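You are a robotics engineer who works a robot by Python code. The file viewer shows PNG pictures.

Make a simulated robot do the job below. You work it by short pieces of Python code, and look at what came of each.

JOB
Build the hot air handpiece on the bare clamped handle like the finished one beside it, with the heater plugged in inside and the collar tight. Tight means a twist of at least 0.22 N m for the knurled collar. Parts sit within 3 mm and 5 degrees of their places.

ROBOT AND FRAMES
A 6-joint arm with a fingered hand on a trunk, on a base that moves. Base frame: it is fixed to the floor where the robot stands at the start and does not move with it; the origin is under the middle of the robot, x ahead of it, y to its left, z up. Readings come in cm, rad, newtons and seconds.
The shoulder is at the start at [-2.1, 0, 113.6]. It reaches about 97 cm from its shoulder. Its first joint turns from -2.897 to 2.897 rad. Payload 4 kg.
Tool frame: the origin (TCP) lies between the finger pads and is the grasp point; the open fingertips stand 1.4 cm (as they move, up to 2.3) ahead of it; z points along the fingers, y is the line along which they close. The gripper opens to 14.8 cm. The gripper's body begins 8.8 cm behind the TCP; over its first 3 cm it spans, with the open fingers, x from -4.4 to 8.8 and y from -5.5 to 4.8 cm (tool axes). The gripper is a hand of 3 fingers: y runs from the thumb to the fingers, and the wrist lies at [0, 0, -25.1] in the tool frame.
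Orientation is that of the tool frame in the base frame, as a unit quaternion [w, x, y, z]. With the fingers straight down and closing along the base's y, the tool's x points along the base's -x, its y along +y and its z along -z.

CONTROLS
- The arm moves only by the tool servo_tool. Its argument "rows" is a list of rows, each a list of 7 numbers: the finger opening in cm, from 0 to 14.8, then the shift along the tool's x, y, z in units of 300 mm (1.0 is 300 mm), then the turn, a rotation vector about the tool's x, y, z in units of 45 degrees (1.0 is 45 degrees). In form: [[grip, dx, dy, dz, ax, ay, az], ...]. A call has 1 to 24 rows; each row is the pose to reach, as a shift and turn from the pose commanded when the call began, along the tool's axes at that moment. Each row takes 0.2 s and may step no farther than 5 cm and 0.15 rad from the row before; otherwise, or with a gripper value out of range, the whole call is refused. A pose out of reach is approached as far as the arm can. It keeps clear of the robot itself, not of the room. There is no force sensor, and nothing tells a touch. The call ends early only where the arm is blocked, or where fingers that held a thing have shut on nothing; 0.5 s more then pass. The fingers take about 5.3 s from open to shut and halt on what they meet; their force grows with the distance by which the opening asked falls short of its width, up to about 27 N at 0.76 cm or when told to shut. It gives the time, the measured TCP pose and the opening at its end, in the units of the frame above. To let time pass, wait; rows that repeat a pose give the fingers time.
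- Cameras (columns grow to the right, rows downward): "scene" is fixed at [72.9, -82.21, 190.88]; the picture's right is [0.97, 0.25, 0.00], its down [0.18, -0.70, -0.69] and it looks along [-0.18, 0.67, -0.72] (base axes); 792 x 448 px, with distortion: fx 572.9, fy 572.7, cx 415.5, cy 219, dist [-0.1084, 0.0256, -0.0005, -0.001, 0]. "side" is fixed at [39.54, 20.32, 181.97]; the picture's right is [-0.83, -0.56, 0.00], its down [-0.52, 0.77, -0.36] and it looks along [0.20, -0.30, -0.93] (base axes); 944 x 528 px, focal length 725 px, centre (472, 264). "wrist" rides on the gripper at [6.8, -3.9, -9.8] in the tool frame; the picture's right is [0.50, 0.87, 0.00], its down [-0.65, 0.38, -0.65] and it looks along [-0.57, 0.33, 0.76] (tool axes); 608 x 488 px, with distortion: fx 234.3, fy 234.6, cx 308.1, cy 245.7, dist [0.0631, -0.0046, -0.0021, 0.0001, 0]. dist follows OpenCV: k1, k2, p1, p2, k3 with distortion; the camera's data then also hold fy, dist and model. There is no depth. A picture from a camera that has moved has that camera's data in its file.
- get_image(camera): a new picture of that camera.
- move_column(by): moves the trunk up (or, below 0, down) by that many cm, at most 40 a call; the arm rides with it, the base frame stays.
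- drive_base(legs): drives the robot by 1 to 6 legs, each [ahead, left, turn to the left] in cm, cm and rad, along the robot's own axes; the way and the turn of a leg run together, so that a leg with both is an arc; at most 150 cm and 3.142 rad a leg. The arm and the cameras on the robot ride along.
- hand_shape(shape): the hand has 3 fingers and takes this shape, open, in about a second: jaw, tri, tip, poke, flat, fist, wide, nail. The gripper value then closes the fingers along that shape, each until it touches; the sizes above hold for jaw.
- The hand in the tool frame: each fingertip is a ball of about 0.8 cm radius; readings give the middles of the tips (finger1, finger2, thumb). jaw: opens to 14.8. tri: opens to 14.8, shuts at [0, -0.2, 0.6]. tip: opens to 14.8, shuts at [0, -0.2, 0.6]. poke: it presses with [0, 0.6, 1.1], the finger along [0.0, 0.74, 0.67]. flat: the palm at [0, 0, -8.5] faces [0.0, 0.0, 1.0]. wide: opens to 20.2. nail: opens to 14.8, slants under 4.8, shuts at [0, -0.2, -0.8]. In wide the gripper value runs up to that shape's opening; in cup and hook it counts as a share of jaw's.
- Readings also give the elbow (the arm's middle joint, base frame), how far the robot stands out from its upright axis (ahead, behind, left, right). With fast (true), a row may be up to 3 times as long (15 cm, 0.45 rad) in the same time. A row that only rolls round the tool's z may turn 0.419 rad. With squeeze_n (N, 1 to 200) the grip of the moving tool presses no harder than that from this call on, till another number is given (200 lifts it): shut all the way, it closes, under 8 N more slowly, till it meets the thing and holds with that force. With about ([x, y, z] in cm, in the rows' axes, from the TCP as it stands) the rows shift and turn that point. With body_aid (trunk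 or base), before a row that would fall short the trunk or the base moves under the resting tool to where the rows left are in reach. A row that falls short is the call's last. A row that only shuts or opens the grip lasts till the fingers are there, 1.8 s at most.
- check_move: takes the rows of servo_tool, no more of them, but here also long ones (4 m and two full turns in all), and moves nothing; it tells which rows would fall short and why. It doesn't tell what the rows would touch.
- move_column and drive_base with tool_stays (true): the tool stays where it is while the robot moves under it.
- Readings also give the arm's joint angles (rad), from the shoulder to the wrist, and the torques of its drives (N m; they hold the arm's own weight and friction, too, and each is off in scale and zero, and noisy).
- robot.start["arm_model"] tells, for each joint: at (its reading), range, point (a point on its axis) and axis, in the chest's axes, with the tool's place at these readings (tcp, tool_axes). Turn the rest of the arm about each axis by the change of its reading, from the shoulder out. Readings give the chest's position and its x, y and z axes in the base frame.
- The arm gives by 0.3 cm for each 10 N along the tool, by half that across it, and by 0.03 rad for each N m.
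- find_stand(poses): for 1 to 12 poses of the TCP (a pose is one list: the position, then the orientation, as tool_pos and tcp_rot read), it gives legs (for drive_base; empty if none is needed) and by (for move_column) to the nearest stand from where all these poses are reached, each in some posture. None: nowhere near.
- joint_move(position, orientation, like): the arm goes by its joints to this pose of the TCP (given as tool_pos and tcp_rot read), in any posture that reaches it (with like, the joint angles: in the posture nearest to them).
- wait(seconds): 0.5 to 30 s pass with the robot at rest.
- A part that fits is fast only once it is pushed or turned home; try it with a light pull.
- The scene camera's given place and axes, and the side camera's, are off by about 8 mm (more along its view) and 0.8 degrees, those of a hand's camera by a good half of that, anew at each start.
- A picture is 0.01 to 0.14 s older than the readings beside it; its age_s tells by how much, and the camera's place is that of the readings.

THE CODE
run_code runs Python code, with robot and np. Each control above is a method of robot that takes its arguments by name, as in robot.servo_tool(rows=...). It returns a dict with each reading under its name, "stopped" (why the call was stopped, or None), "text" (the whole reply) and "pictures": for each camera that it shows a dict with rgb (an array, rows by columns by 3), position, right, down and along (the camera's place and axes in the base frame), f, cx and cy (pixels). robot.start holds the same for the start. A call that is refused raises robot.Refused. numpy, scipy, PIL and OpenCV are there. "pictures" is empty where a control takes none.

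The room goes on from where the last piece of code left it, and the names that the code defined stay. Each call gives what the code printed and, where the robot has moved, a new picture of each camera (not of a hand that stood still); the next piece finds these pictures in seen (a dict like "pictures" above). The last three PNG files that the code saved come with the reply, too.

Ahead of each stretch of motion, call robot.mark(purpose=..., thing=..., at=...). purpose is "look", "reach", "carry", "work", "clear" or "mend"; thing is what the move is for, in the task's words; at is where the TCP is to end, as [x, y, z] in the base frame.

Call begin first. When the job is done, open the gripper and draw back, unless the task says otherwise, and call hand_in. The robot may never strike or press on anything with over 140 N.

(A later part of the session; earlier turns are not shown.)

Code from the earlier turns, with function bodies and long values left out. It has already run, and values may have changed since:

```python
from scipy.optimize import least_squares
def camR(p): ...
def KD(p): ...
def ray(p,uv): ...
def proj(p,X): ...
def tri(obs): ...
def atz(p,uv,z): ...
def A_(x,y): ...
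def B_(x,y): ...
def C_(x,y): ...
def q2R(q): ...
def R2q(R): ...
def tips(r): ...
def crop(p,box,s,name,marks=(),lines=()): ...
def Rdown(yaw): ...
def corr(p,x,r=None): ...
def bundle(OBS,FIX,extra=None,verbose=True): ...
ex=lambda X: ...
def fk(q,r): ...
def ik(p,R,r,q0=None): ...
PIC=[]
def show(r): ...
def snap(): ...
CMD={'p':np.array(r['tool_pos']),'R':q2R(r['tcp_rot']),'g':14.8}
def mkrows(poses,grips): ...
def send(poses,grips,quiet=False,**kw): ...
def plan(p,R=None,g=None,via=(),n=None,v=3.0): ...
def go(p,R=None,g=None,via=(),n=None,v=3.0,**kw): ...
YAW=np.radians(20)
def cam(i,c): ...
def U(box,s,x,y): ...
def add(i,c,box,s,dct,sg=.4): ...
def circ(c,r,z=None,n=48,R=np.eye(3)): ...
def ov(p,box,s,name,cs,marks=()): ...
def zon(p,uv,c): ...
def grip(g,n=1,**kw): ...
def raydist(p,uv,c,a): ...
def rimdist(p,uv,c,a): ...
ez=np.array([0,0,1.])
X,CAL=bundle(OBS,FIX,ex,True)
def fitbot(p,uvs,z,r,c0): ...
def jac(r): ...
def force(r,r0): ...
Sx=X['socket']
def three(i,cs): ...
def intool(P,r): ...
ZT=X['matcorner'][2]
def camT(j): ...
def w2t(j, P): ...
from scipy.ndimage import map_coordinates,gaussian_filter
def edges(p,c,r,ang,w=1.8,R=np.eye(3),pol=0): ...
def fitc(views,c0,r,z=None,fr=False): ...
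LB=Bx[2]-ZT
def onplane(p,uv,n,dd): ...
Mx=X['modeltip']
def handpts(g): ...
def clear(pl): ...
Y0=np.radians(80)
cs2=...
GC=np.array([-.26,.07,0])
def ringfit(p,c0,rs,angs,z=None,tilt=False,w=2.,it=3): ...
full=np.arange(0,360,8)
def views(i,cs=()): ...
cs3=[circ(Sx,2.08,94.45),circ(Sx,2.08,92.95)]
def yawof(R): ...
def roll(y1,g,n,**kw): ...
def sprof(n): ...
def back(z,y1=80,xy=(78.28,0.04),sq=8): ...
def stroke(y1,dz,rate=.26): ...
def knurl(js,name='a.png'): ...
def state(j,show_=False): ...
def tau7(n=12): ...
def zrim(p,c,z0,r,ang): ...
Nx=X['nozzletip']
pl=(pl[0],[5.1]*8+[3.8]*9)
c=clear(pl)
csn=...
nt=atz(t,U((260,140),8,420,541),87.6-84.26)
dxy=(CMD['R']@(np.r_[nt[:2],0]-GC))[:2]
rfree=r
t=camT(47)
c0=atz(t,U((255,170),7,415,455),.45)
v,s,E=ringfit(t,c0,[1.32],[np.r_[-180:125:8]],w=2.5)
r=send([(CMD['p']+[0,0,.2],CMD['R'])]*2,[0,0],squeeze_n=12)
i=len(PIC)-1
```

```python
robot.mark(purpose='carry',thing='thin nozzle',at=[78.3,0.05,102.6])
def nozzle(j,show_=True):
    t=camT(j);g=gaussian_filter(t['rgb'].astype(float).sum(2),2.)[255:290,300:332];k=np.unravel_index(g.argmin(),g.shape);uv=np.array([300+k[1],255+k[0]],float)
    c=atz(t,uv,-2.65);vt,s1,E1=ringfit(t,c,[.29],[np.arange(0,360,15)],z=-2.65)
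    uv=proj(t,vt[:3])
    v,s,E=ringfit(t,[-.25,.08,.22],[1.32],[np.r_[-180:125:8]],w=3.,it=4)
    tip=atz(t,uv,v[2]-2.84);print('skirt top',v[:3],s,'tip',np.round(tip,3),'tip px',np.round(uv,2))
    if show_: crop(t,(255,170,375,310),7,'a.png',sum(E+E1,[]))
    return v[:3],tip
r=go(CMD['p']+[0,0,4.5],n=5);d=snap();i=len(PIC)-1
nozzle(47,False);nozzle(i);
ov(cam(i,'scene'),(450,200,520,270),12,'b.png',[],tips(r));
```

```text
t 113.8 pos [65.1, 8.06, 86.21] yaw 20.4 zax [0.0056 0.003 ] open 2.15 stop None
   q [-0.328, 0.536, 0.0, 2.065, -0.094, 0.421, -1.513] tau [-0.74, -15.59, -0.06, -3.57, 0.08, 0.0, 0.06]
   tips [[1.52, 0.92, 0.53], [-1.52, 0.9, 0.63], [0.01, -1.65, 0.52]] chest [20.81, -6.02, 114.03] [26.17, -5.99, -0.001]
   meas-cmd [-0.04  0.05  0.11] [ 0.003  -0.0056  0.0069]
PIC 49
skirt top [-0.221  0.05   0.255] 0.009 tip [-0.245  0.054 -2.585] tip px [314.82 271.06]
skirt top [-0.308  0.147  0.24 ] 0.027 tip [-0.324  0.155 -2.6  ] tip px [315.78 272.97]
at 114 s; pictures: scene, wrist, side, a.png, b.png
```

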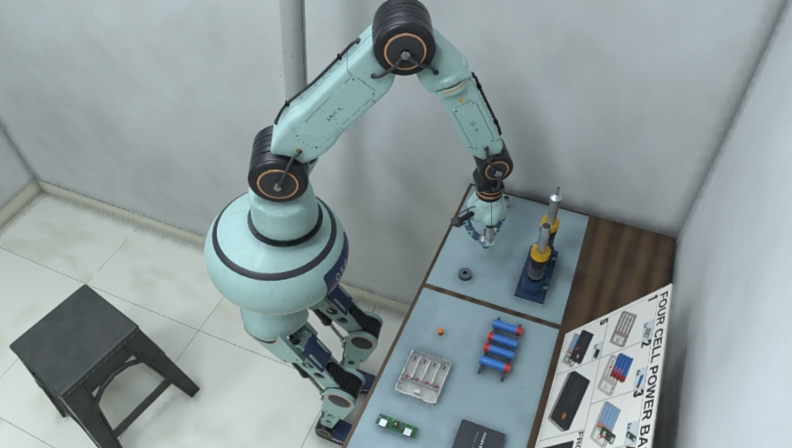

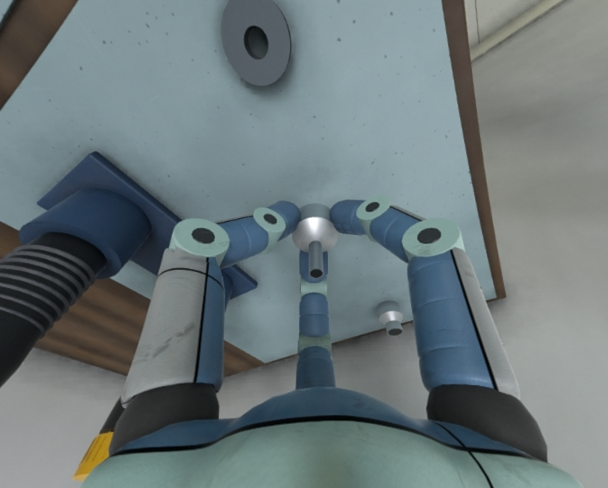

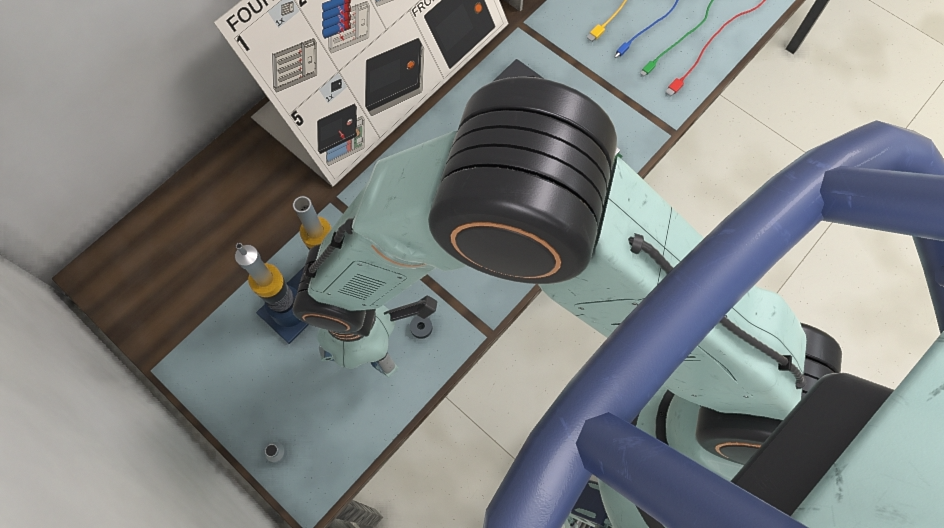

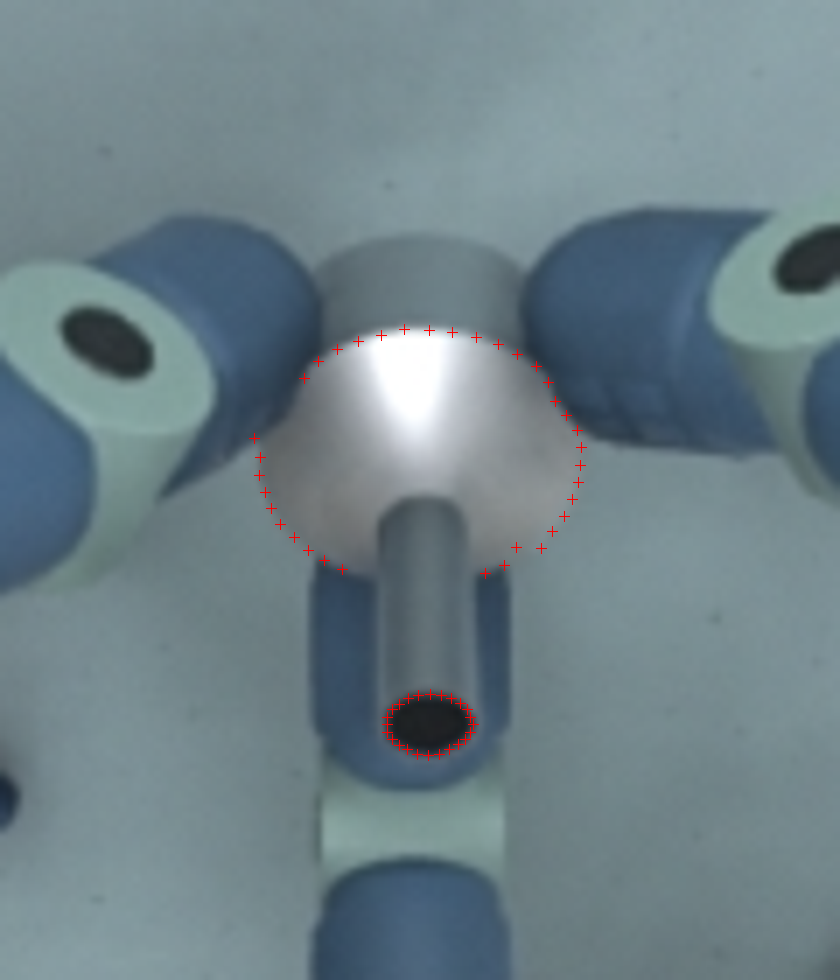

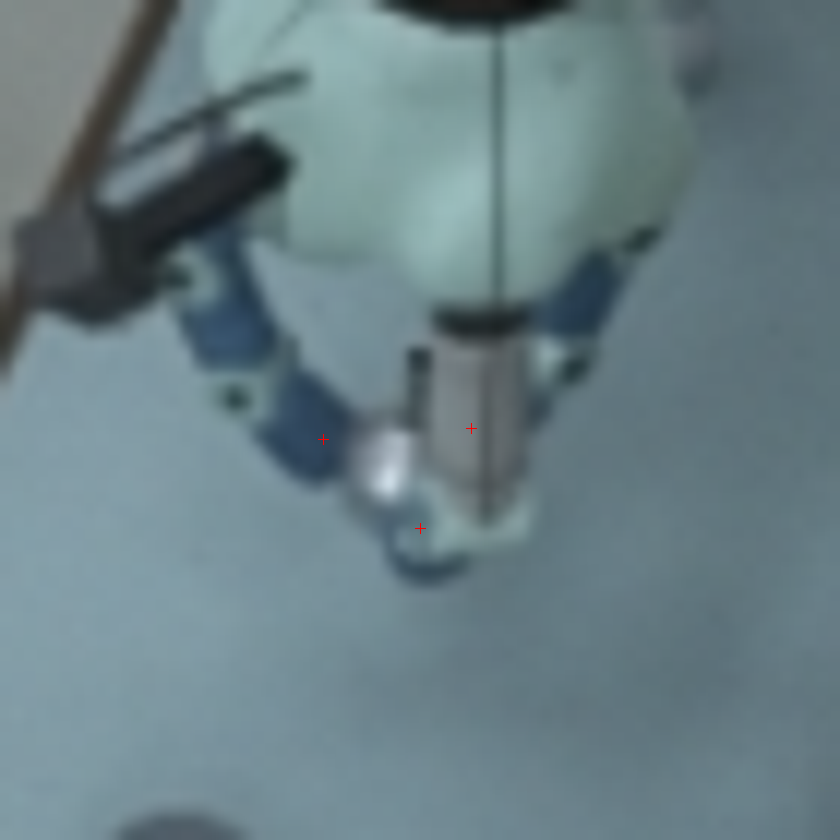

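```python
pl=plan([78.34,0.06,104.7],Rdown(Y0),via=[[65.14,8,98],[67,7,108],[77.5,.5,108.5]],n=14)
c=clear(pl);print(c,np.round([p for p,R in pl[0]],1).tolist())
assert c['model']>1.5
r=send(*pl);rfree=r;d=snap();i=len(PIC)-1
nozzle(i,False)
ov(cam(i,'wrist'),(265,150,365,290),8,'a.png',[]);
ov(cam(i,'scene'),(515,190,580,260),13,'b.png',cs2[1:]);
ov(cam(i,'side'),(265,165,340,245),12,'c.png',cs2[1:]);
```

```text
{'model': np.float64(4.43), 'work': np.float64(1.12)} [[65.1, 8.0, 87.0], [65.1, 8.0, 88.7], [65.2, 8.0, 91.0], [65.3, 7.9, 93.7], [65.4, 7.9, 96.9], [65.7, 7.7, 100.3], [66.2, 7.4, 103.7], [67.9, 6.4, 106.6], [70.5, 4.8, 108.0], [73.1, 3.2, 108.3], [75.5, 1.8, 107.9], [77.2, 0.7, 106.9], [78.1, 0.2, 105.6], [78.3, 0.1, 104.7]]
t 117.0 pos [78.26, 0.05, 104.8] yaw 80.0 zax [ 0.0041 -0.0018] open 2.16 stop None
   q [-0.117, 0.429, 0.0, 1.538, -0.017, 1.052, -2.845] tau [-0.62, -17.3, -0.08, -6.32, 0.02, -0.07, 0.11]
   tips [[1.52, 0.92, 0.53], [-1.49, 0.94, 0.46], [0.01, -1.65, 0.52]] chest [20.8, -6.03, 114.03] [26.17, -5.99, -0.001]
   meas-cmd [-0.08 -0.01  0.1 ] [-0.0018 -0.0041  0.0004]
PIC 50
skirt top [-0.277  0.122  0.214] 0.017 tip [-0.282  0.107 -2.626] tip px [315.39 272.52]
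at 117 s; pictures: scene, wrist, side, a.png, b.png, c.png
```

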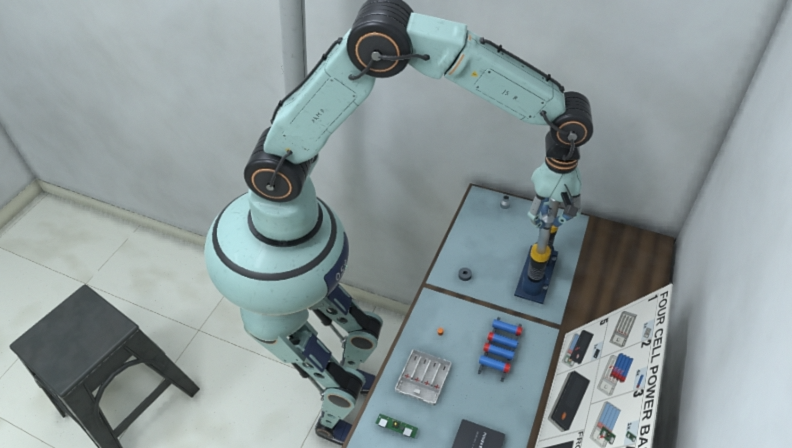

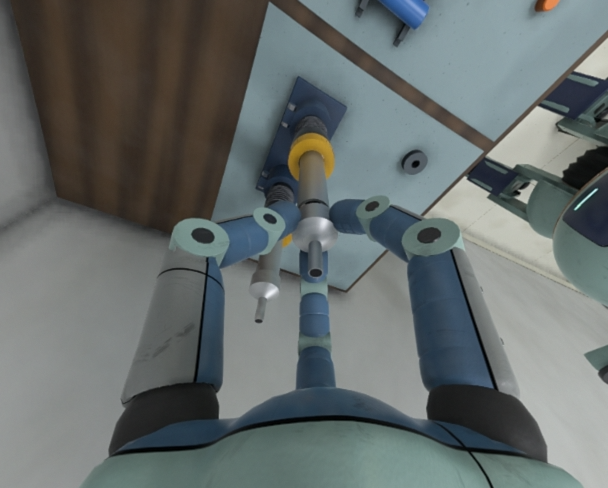

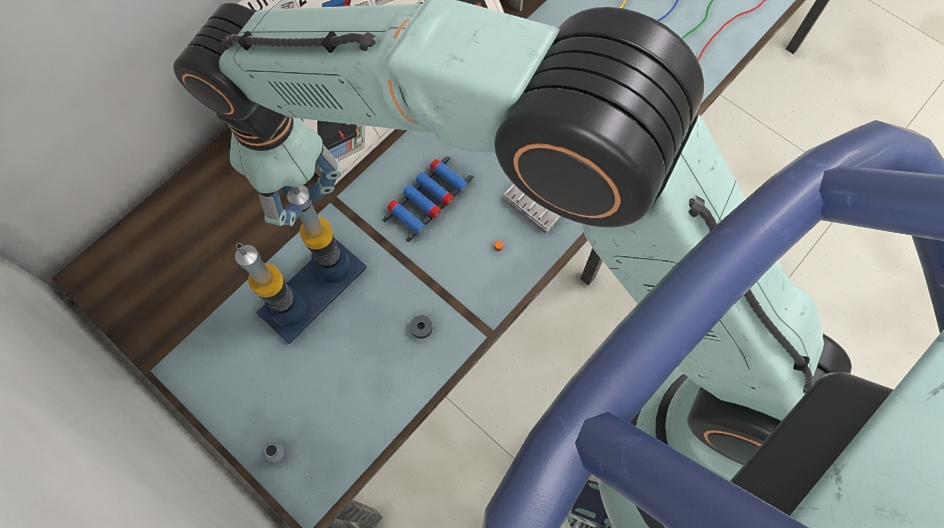

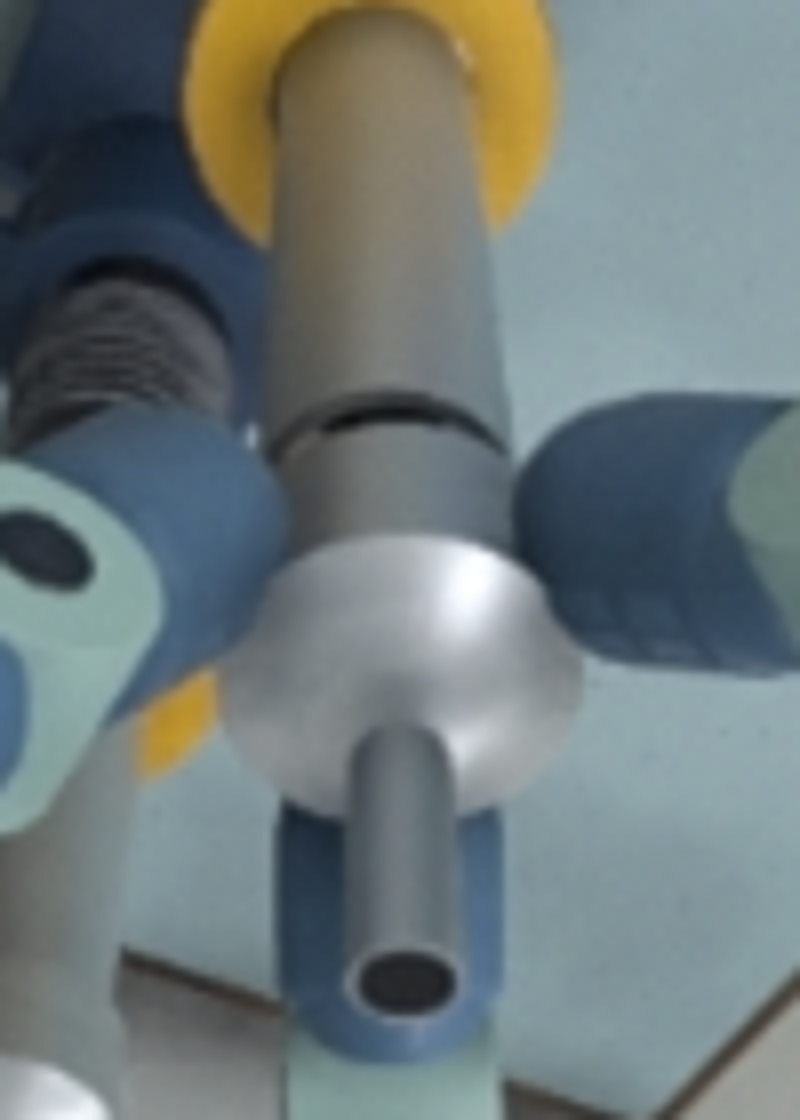

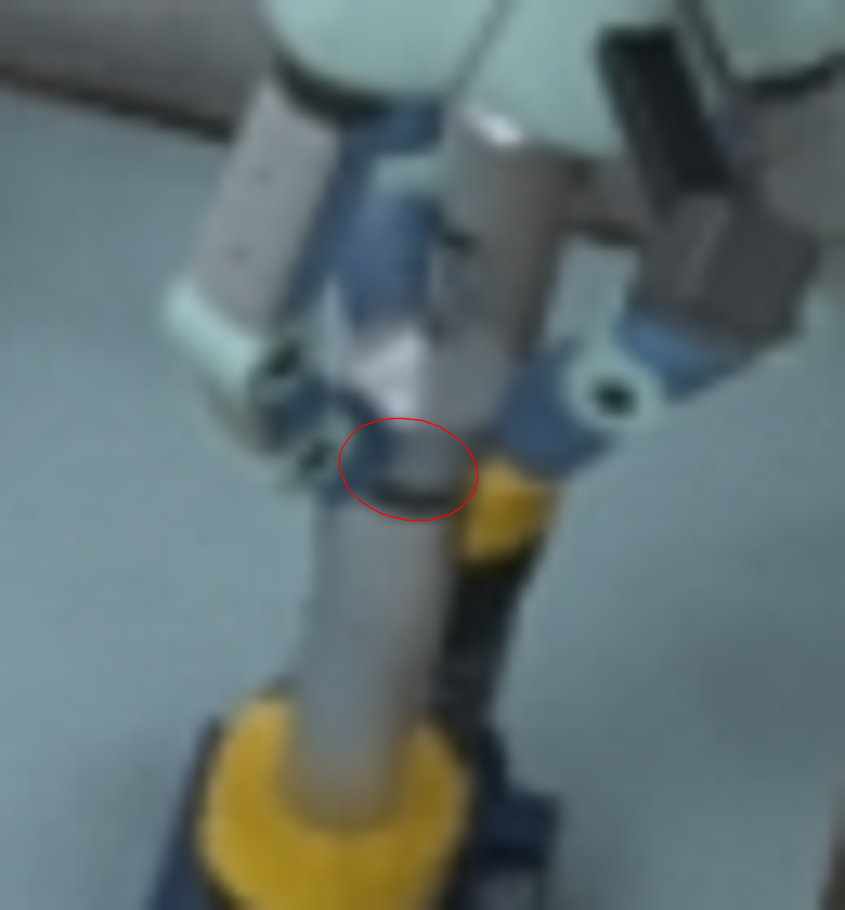

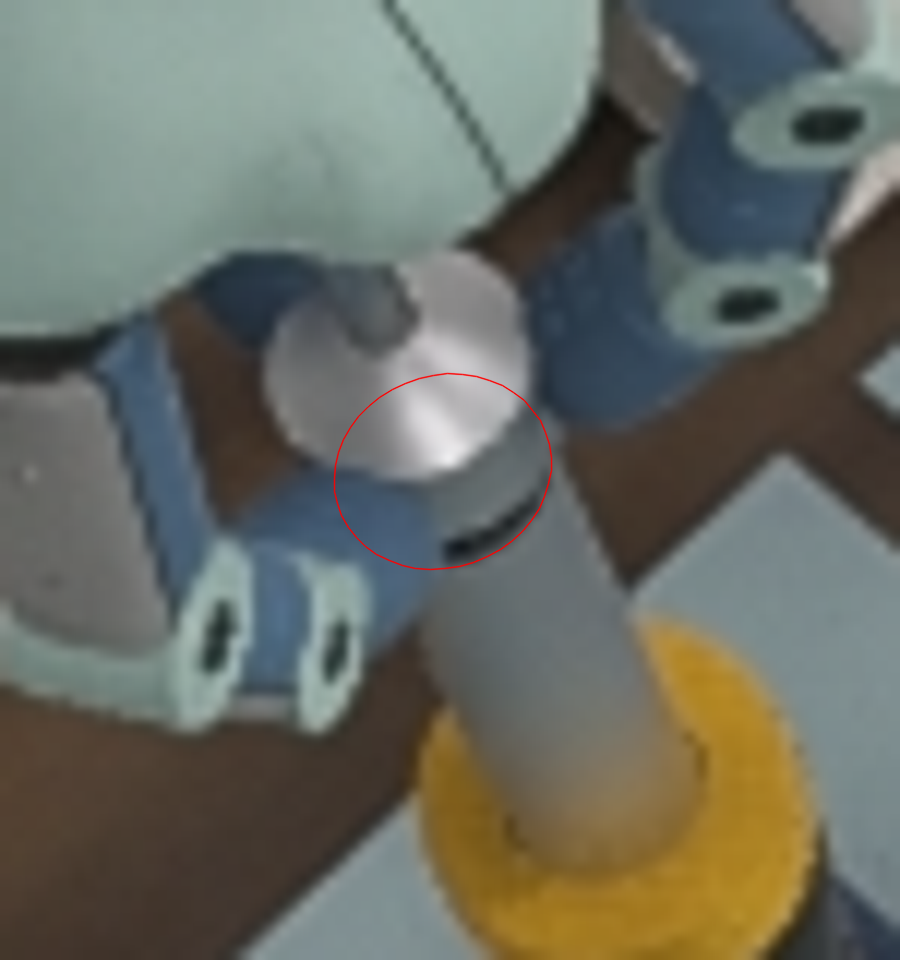

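```python
t=camT(50);Sd=cam(50,'side');Rt=q2R(r['tcp_rot'])
BT,s,_=ringfit(cam(49,'side'),Sx+[0,0,LB],[1.11],[full],z=Sx[2]+LB,w=1.);print('barrel world',BT,s)
vn=np.array([-.285,.13,.22])
for dz in (2.0,2.1,2.2,2.3,2.4):
    c=vn+[0,0,dz]
    Eb=[U((265,150),8,*a) for a in [(385,392),(340,399),(430,399),(305,418),(468,418),(283,438),(493,440)]]
    sil=[U((265,150),8,*a) for a in [(264,400),(508,400),(267,330),(500,330)]]
    o=least_squares(lambda v:[rimdist(t,u,np.r_[v,c[2]],ez)-1.08 for u in Eb]+[raydist(t,u,np.r_[v,c[2]],ez)-1.08 for u in sil],c[:2])
    vs,s2,Es=ringfit(Sd,BT[:3]+[0,0,2.2],[1.32],[np.r_[20:300:8]],z=BT[2]+dz)
    vcol,s3,_=ringfit(t,c+[0,0,7.95],[2.08],[np.r_[-170:110:8]],z=c[2]+7.95)
    print(dz,'nozzle-barrel: wrist',np.round(Rt@(vn-np.r_[o.x,c[2]]),3),round(np.std(o.fun),3),'via collar',np.round(Rt@(vn-vcol[:3]),3),s3,'side',np.round(vs[:3]-BT[:3],3),s2)
crop(t,(265,150,365,250),9,'a.png',Eb+sil);crop(Sd,(270,175,335,230),14,'b.png',sum(Es,[]));
```

```text
barrel world [ 78.387   0.223 102.289   0.     -0.   ] 0.013
2.0 nozzle-barrel: wrist [-0.114  0.141  1.999] 0.023 via collar [-0.188  0.173  9.949] 0.037 side [ 0.17  -0.196  2.   ] 0.031
2.1 nozzle-barrel: wrist [-0.093  0.091  2.099] 0.02 via collar [-0.181  0.142 10.049] 0.033 side [ 0.119 -0.169  2.1  ] 0.03
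2.2 nozzle-barrel: wrist [-0.073  0.041  2.2  ] 0.018 via collar [-0.177  0.111 10.149] 0.031 side [ 0.07  -0.145  2.2  ] 0.03
2.3 nozzle-barrel: wrist [-0.053 -0.009  2.3  ] 0.015 via collar [-0.17   0.077 10.249] 0.021 side [ 0.02 -0.12  2.3 ] 0.03
2.4 nozzle-barrel: wrist [-0.033 -0.06   2.4  ] 0.014 via collar [-0.158  0.048 10.349] 0.021 side [-0.031 -0.094  2.4  ] 0.029
at 117 s; pictures: a.png, b.png
```

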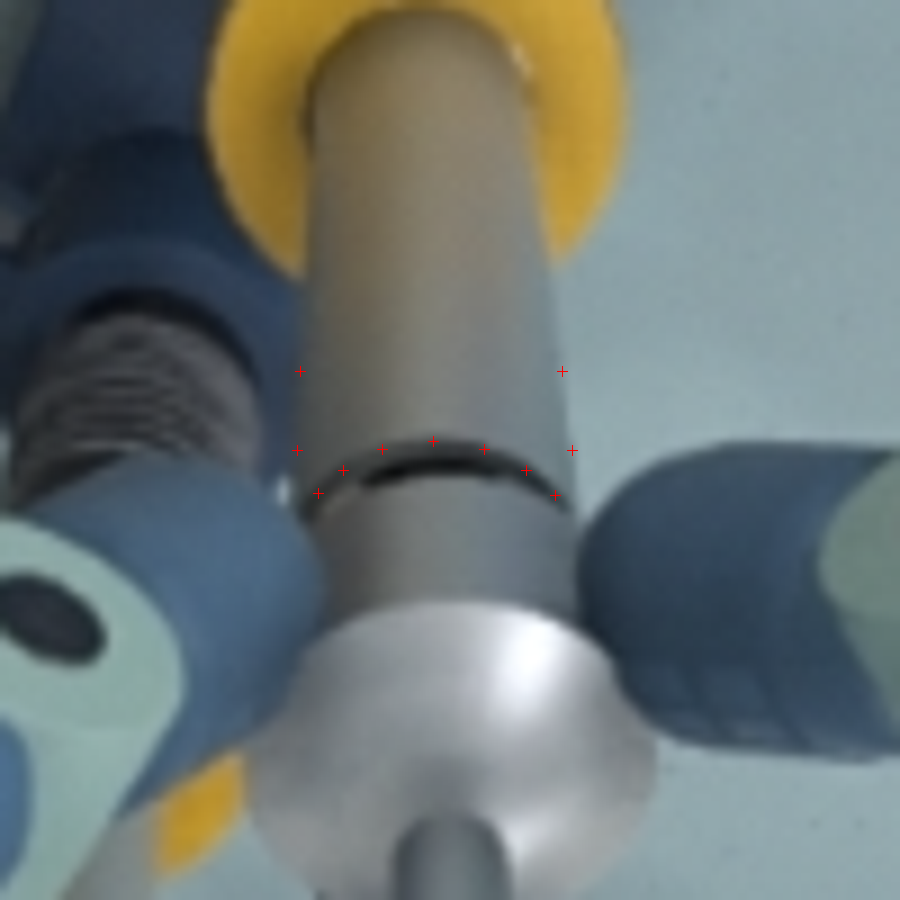

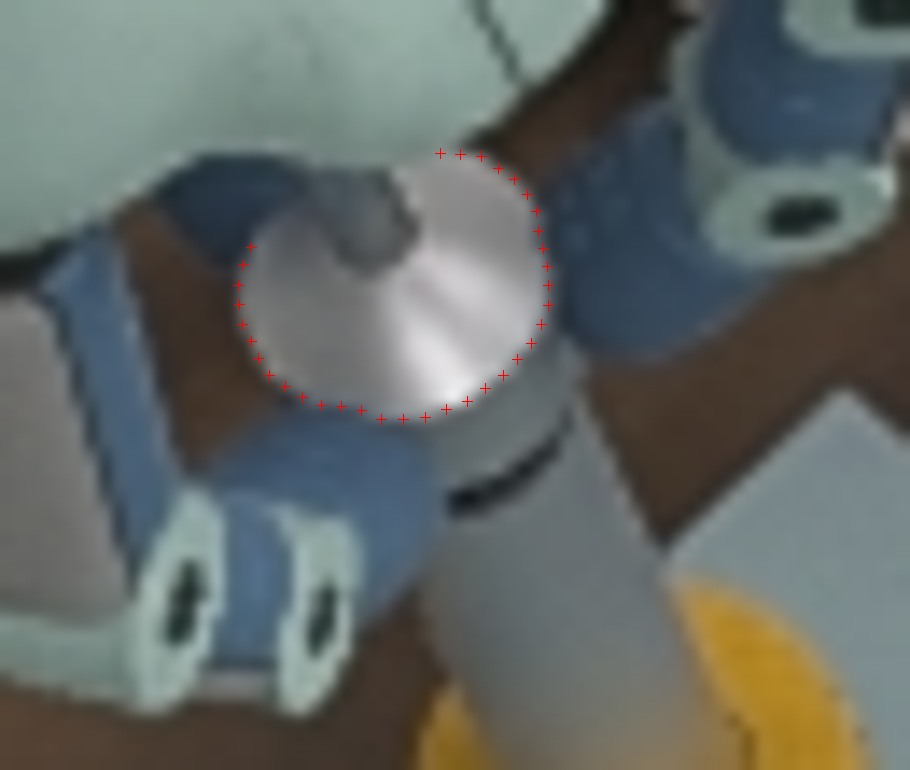

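```python
robot.mark(purpose='work',thing='thin nozzle',at=[78.37,0.12,102.6])
r=go([78.37,0.12,103.2],via=[[78.37,0.12,104.3]],n=6,squeeze_n=18);print(force(r,rfree));d=snap();i=len(PIC)-1
def nz(i):
    nozzle(i,False);Sd=cam(i,'side');best=None
    for z in np.arange(102.3,104.3,.25):
        try:
            E=edges(Sd,np.r_[BT[:2],z],1.32,np.r_[20:300:8],w=1.2)
            o=least_squares(lambda v:[rimdist(Sd,u,np.r_[BT[:2],v],ez)-1.32 for u in E],[z],loss='soft_l1',f_scale=.03)
            sc=np.sum(abs(o.fun)<.06)
            if best is None or sc>best[0]: best=(sc,o.x[0])
        except Exception: pass
    print('skirt top z',best)
    cs=[circ(BT,1.32,102.4),circ(BT,.35,105.21)]
    ov(cam(i,'wrist'),(265,150,365,290),8,'a.png',[]);
    ov(cam(i,'scene'),(515,190,580,260),13,'b.png',cs);
    ov(cam(i,'side'),(265,165,340,245),12,'c.png',cs)
nz(i)
Sd=cam(49,'side');E=edges(Sd,np.r_[Mx[:2],102.4],1.32,np.r_[20:300:8],w=1.2)
print('model skirt top',least_squares(lambda v:[rimdist(Sd,u,np.r_[Mx[:2],v],ez)-1.32 for u in E],[102.4],loss='soft_l1',f_scale=.03).x)
```

```text
t 118.4 pos [78.28, 0.17, 103.42] yaw 79.9 zax [ 0.0054 -0.0033] open 2.15 stop None
   q [-0.119, 0.445, 0.0, 1.555, -0.019, 1.018, -2.84] tau [-0.32, -16.14, -0.11, -5.3, 0.06, -0.02, 0.08]
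   tips [[1.51, 0.81, 0.46], [-1.49, 0.94, 0.46], [0.01, -1.65, 0.52]] chest [20.8, -6.02, 114.03] [26.17, -5.99, -0.001]
   meas-cmd [-0.09  0.05  0.22] [-0.0033 -0.0054 -0.0024]
[-0.6 -0.5 -2.1]
PIC 51
skirt top [-0.278  0.117  0.176] 0.021 tip [-0.306  0.064 -2.664] tip px [314.38 273.1 ]
skirt top z (np.int64(30), np.float64(103.39107047475372))
model skirt top [102.36990643]
at 118 s; pictures: scene, wrist, side, a.png, b.png, c.png
```

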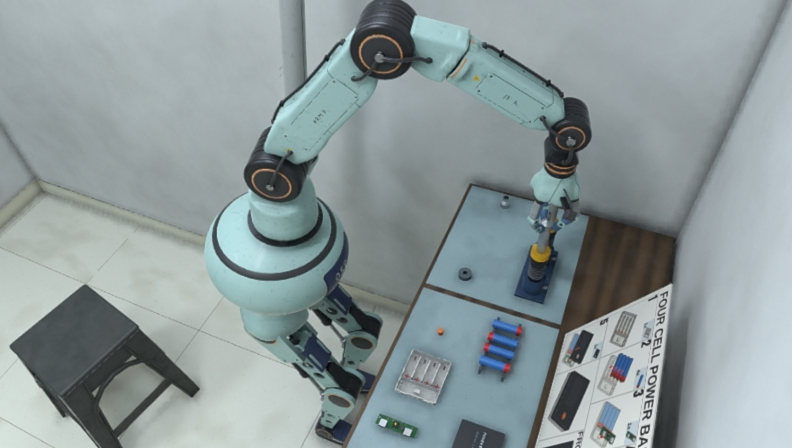

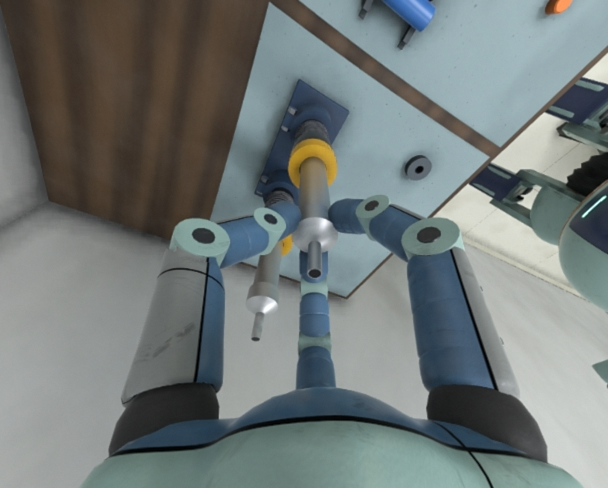

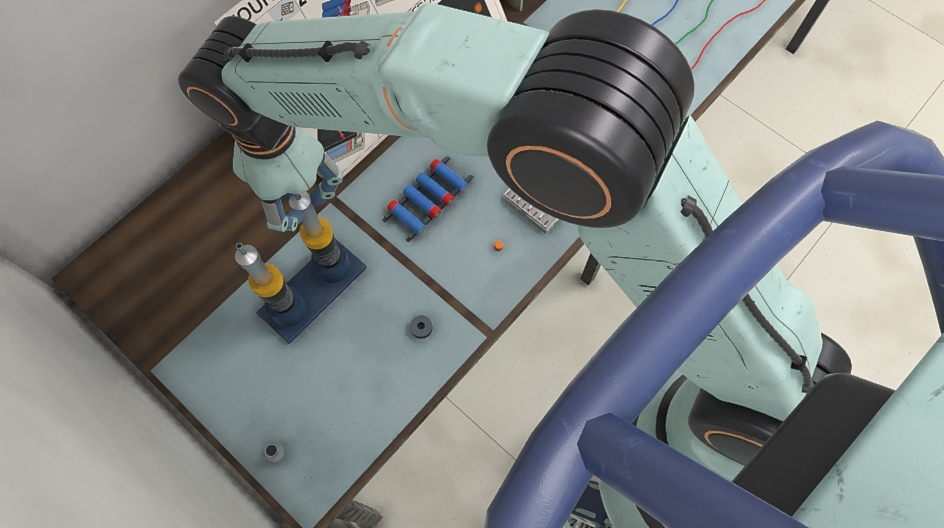

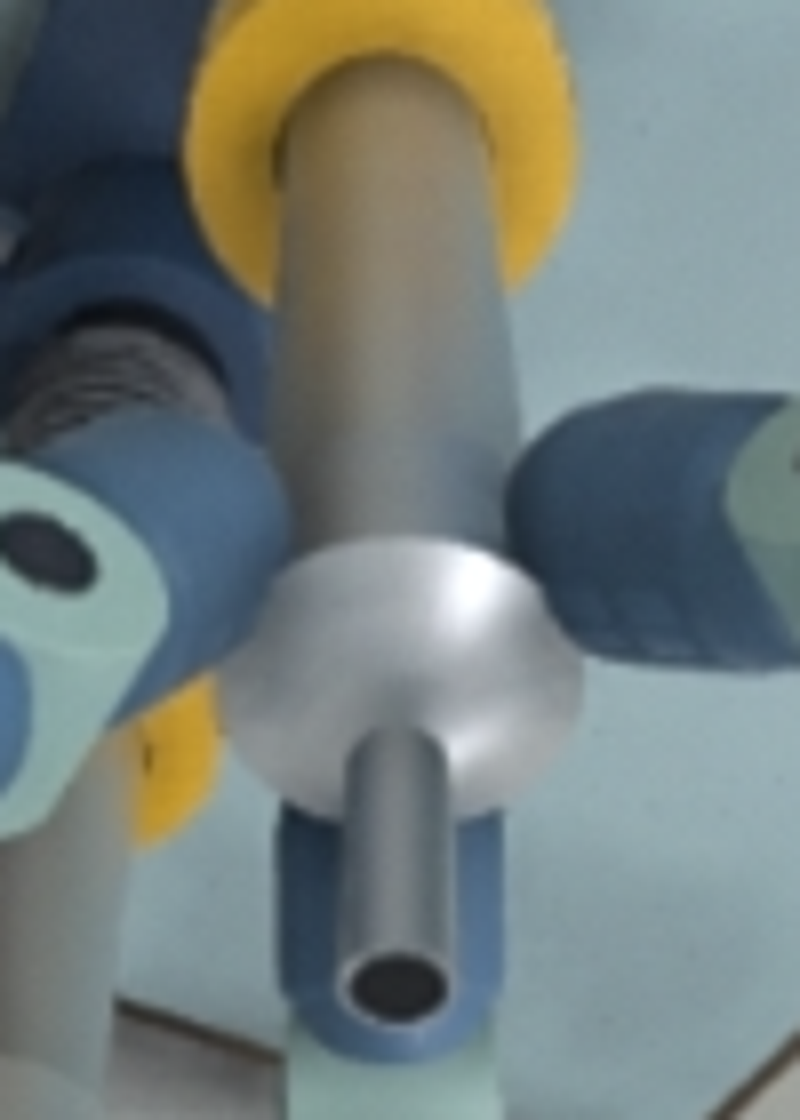

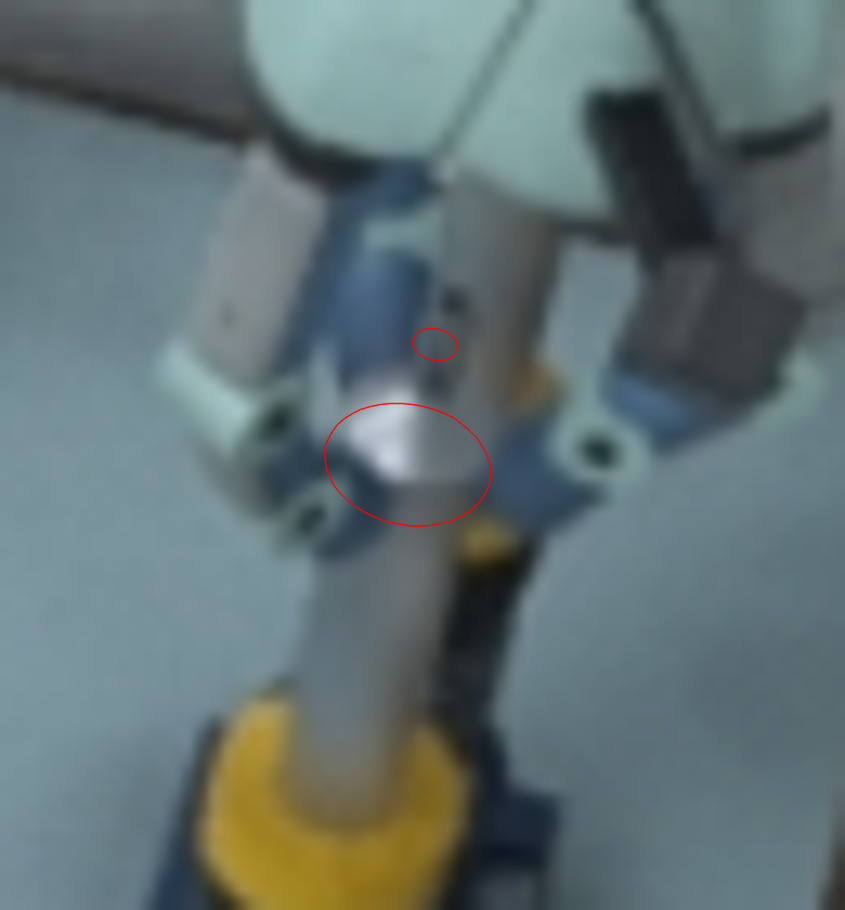

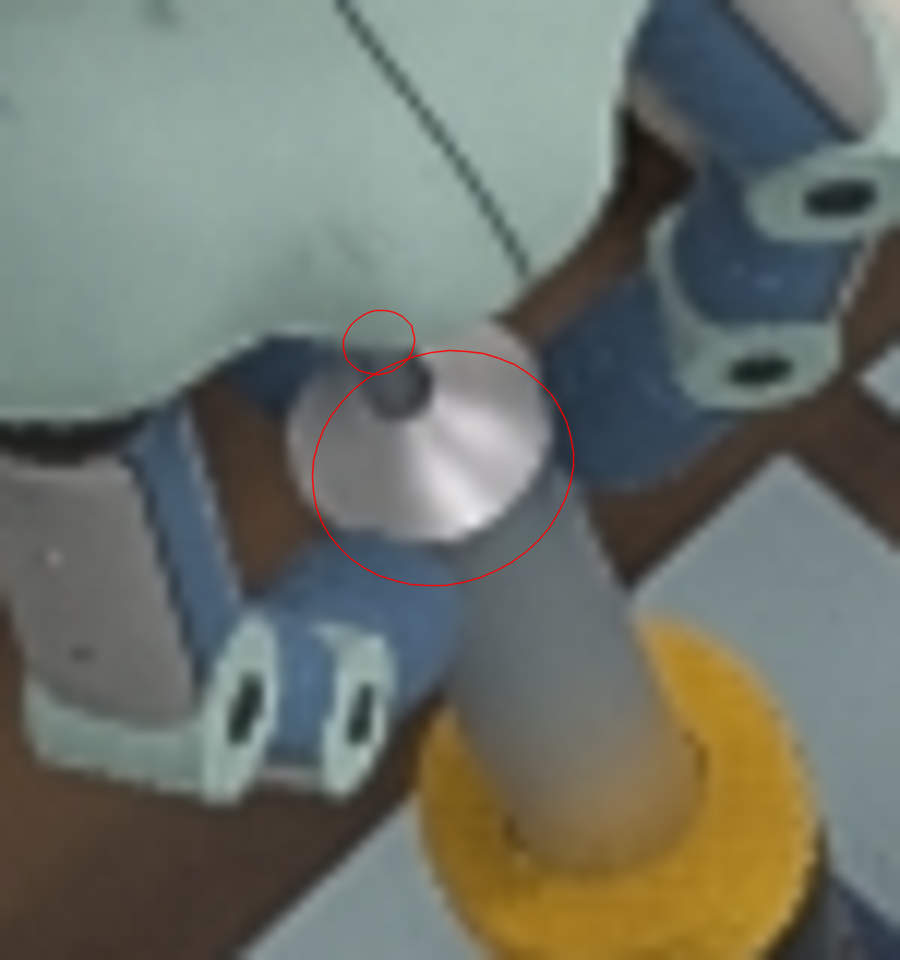

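```python
r=go([78.36,0.12,102.5],n=4);print(force(r,rfree));d=snap();i=len(PIC)-1;nz(i)
```

```text
t 119.4 pos [78.27, 0.12, 102.84] yaw 80.0 zax [0.0072 0.0008] open 2.16 stop None
   q [-0.119, 0.452, 0.0, 1.562, -0.019, 1.002, -2.84] tau [-0.34, -13.52, 0.01, -3.94, 0.08, -0.04, 0.06]
   tips [[1.62, 0.99, 0.48], [-1.55, 0.79, 0.48], [0.01, -1.65, 0.52]] chest [20.77, -6.03, 114.03] [26.17, -5.99, -0.001]
   meas-cmd [-0.09  0.    0.34] [ 0.0008 -0.0072  0.0004]
[-0.4 -0.4 -6.9]
PIC 52
skirt top [-0.253  0.092  0.086] 0.024 tip [-0.256  0.037 -2.754] tip px [314.48 273.7 ]
skirt top z (np.int64(30), np.float64(102.84086566891119))
at 119 s; pictures: scene, wrist, side, a.png, b.png, c.png
```

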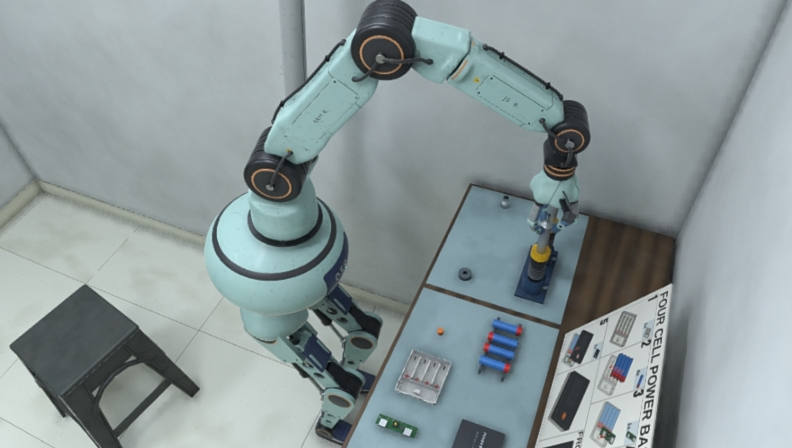

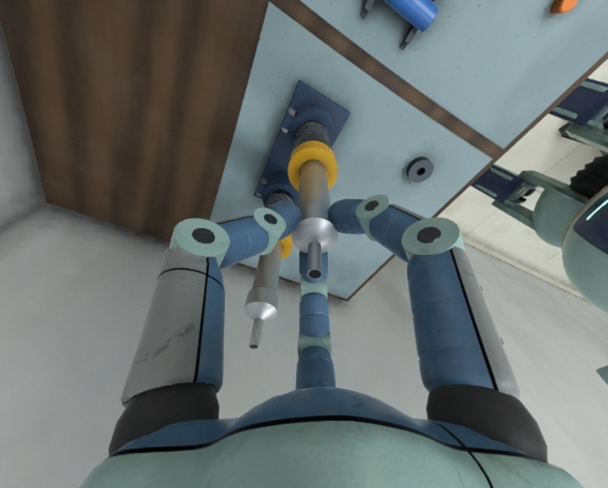

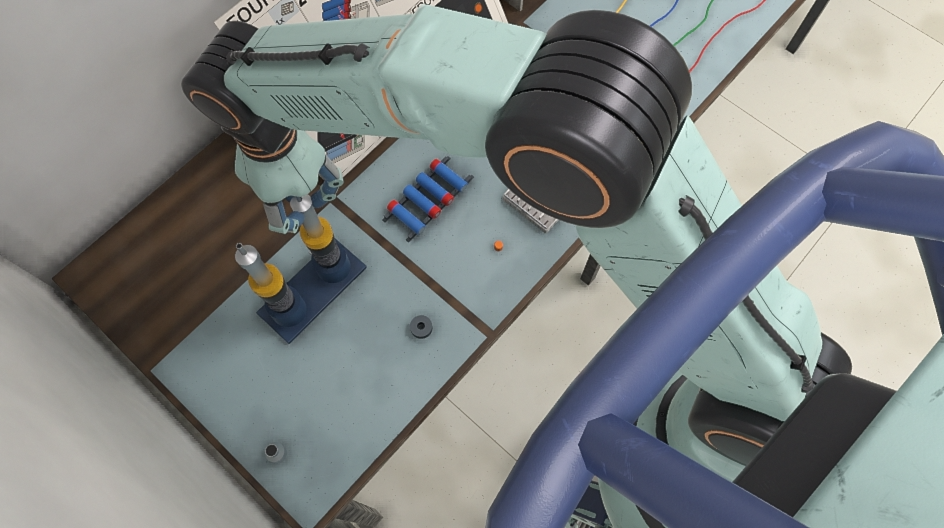

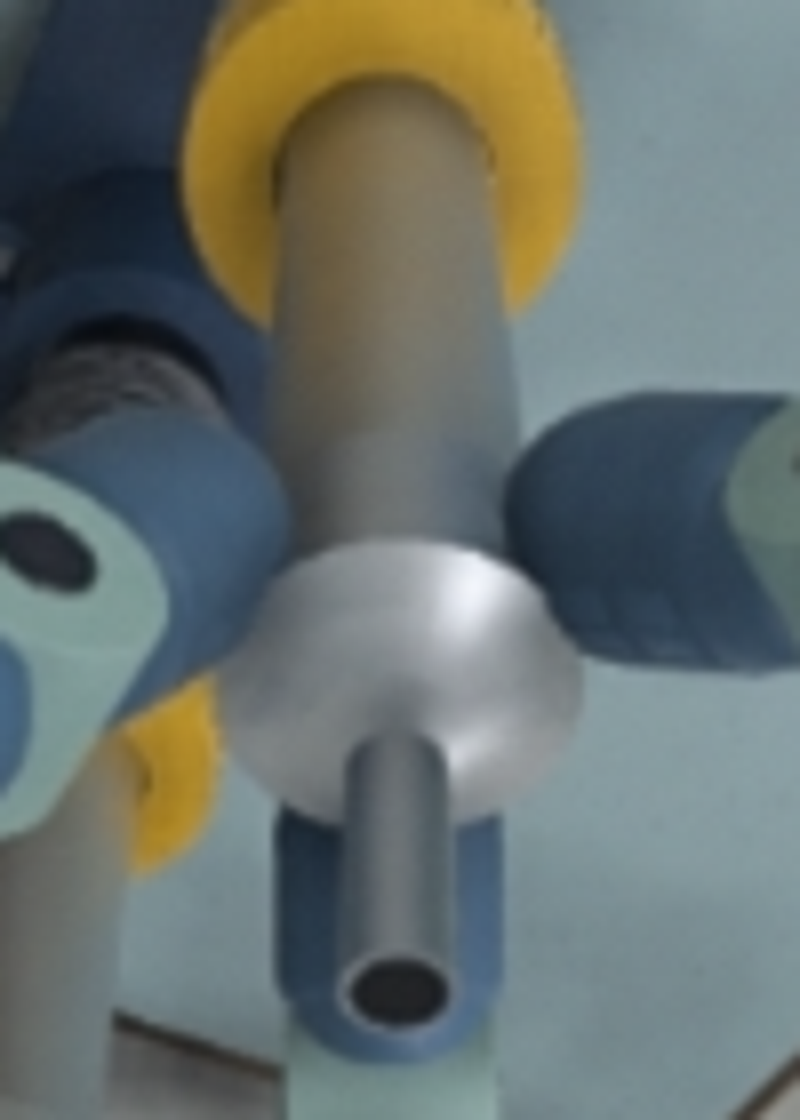

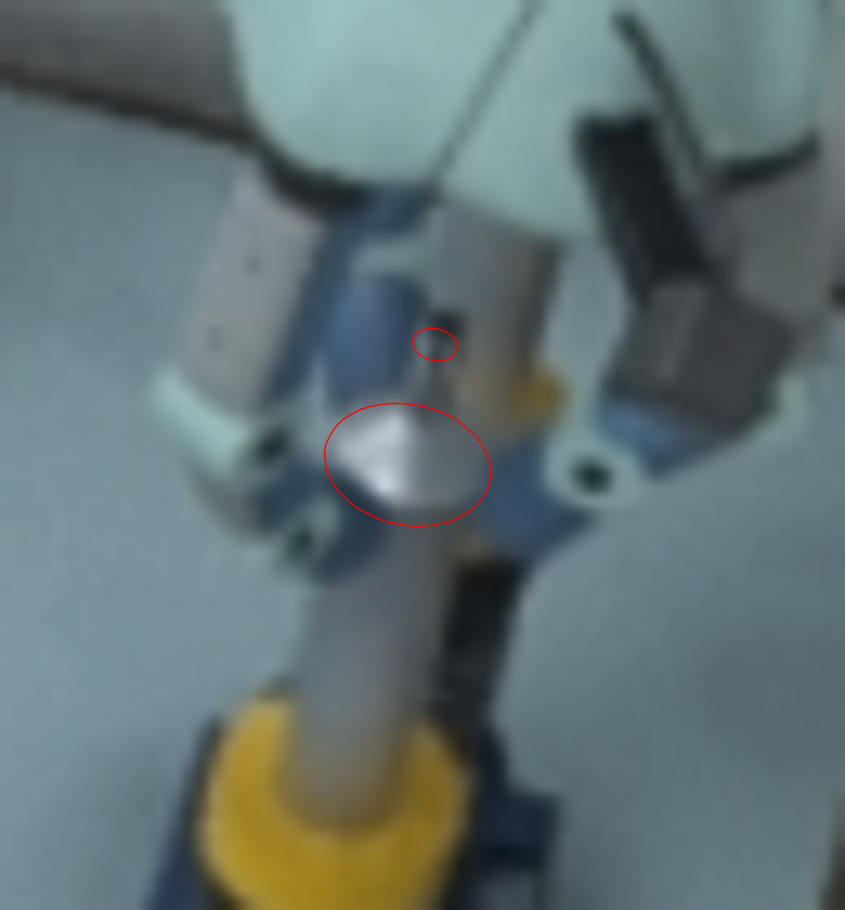

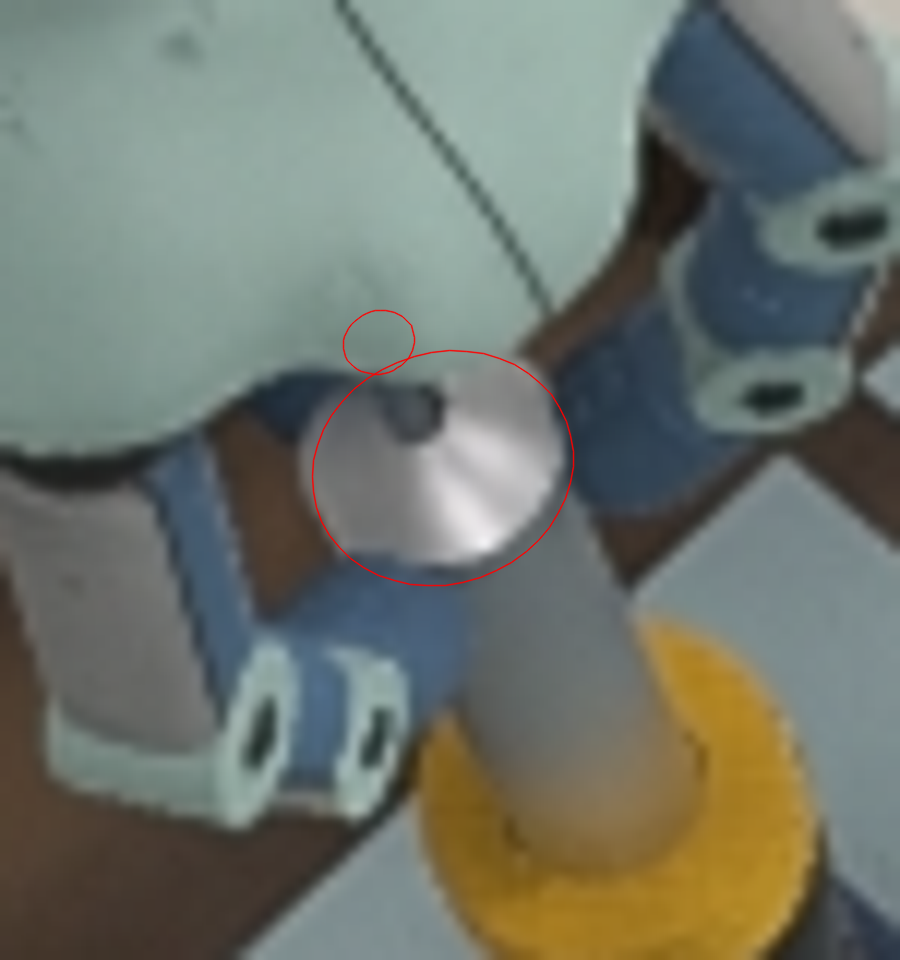

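```python
r=go([78.36,0.12,101.45],n=5);print(force(r,rfree));d=snap();i=len(PIC)-1;nz(i)
```

```text
t 120.5 pos [78.35, 0.1, 102.16] yaw 80.0 zax [ 0.0085 -0.0007] open 2.2 stop None
   q [-0.117, 0.459, 0.0, 1.567, -0.019, 0.986, -2.841] tau [-0.08, -9.25, -0.16, -0.95, 0.15, -0.04, 0.04]
   tips [[1.52, 0.93, 0.51], [-1.55, 0.79, 0.48], [0.01, -1.65, 0.52]] chest [20.74, -5.97, 114.16] [26.17, -5.99, -0.001]
   meas-cmd [-0.01 -0.02  0.71] [-0.0007 -0.0085  0.0004]
[ -1.2  -0.7 -14.6]
PIC 53
skirt top [-0.254  0.122 -0.016] 0.022 tip [-0.244  0.084 -2.856] tip px [315.51 275.49]
skirt top z (np.int64(33), np.float64(102.28863161172235))
at 121 s; pictures: scene, wrist, side, a.png, b.png, c.png
```

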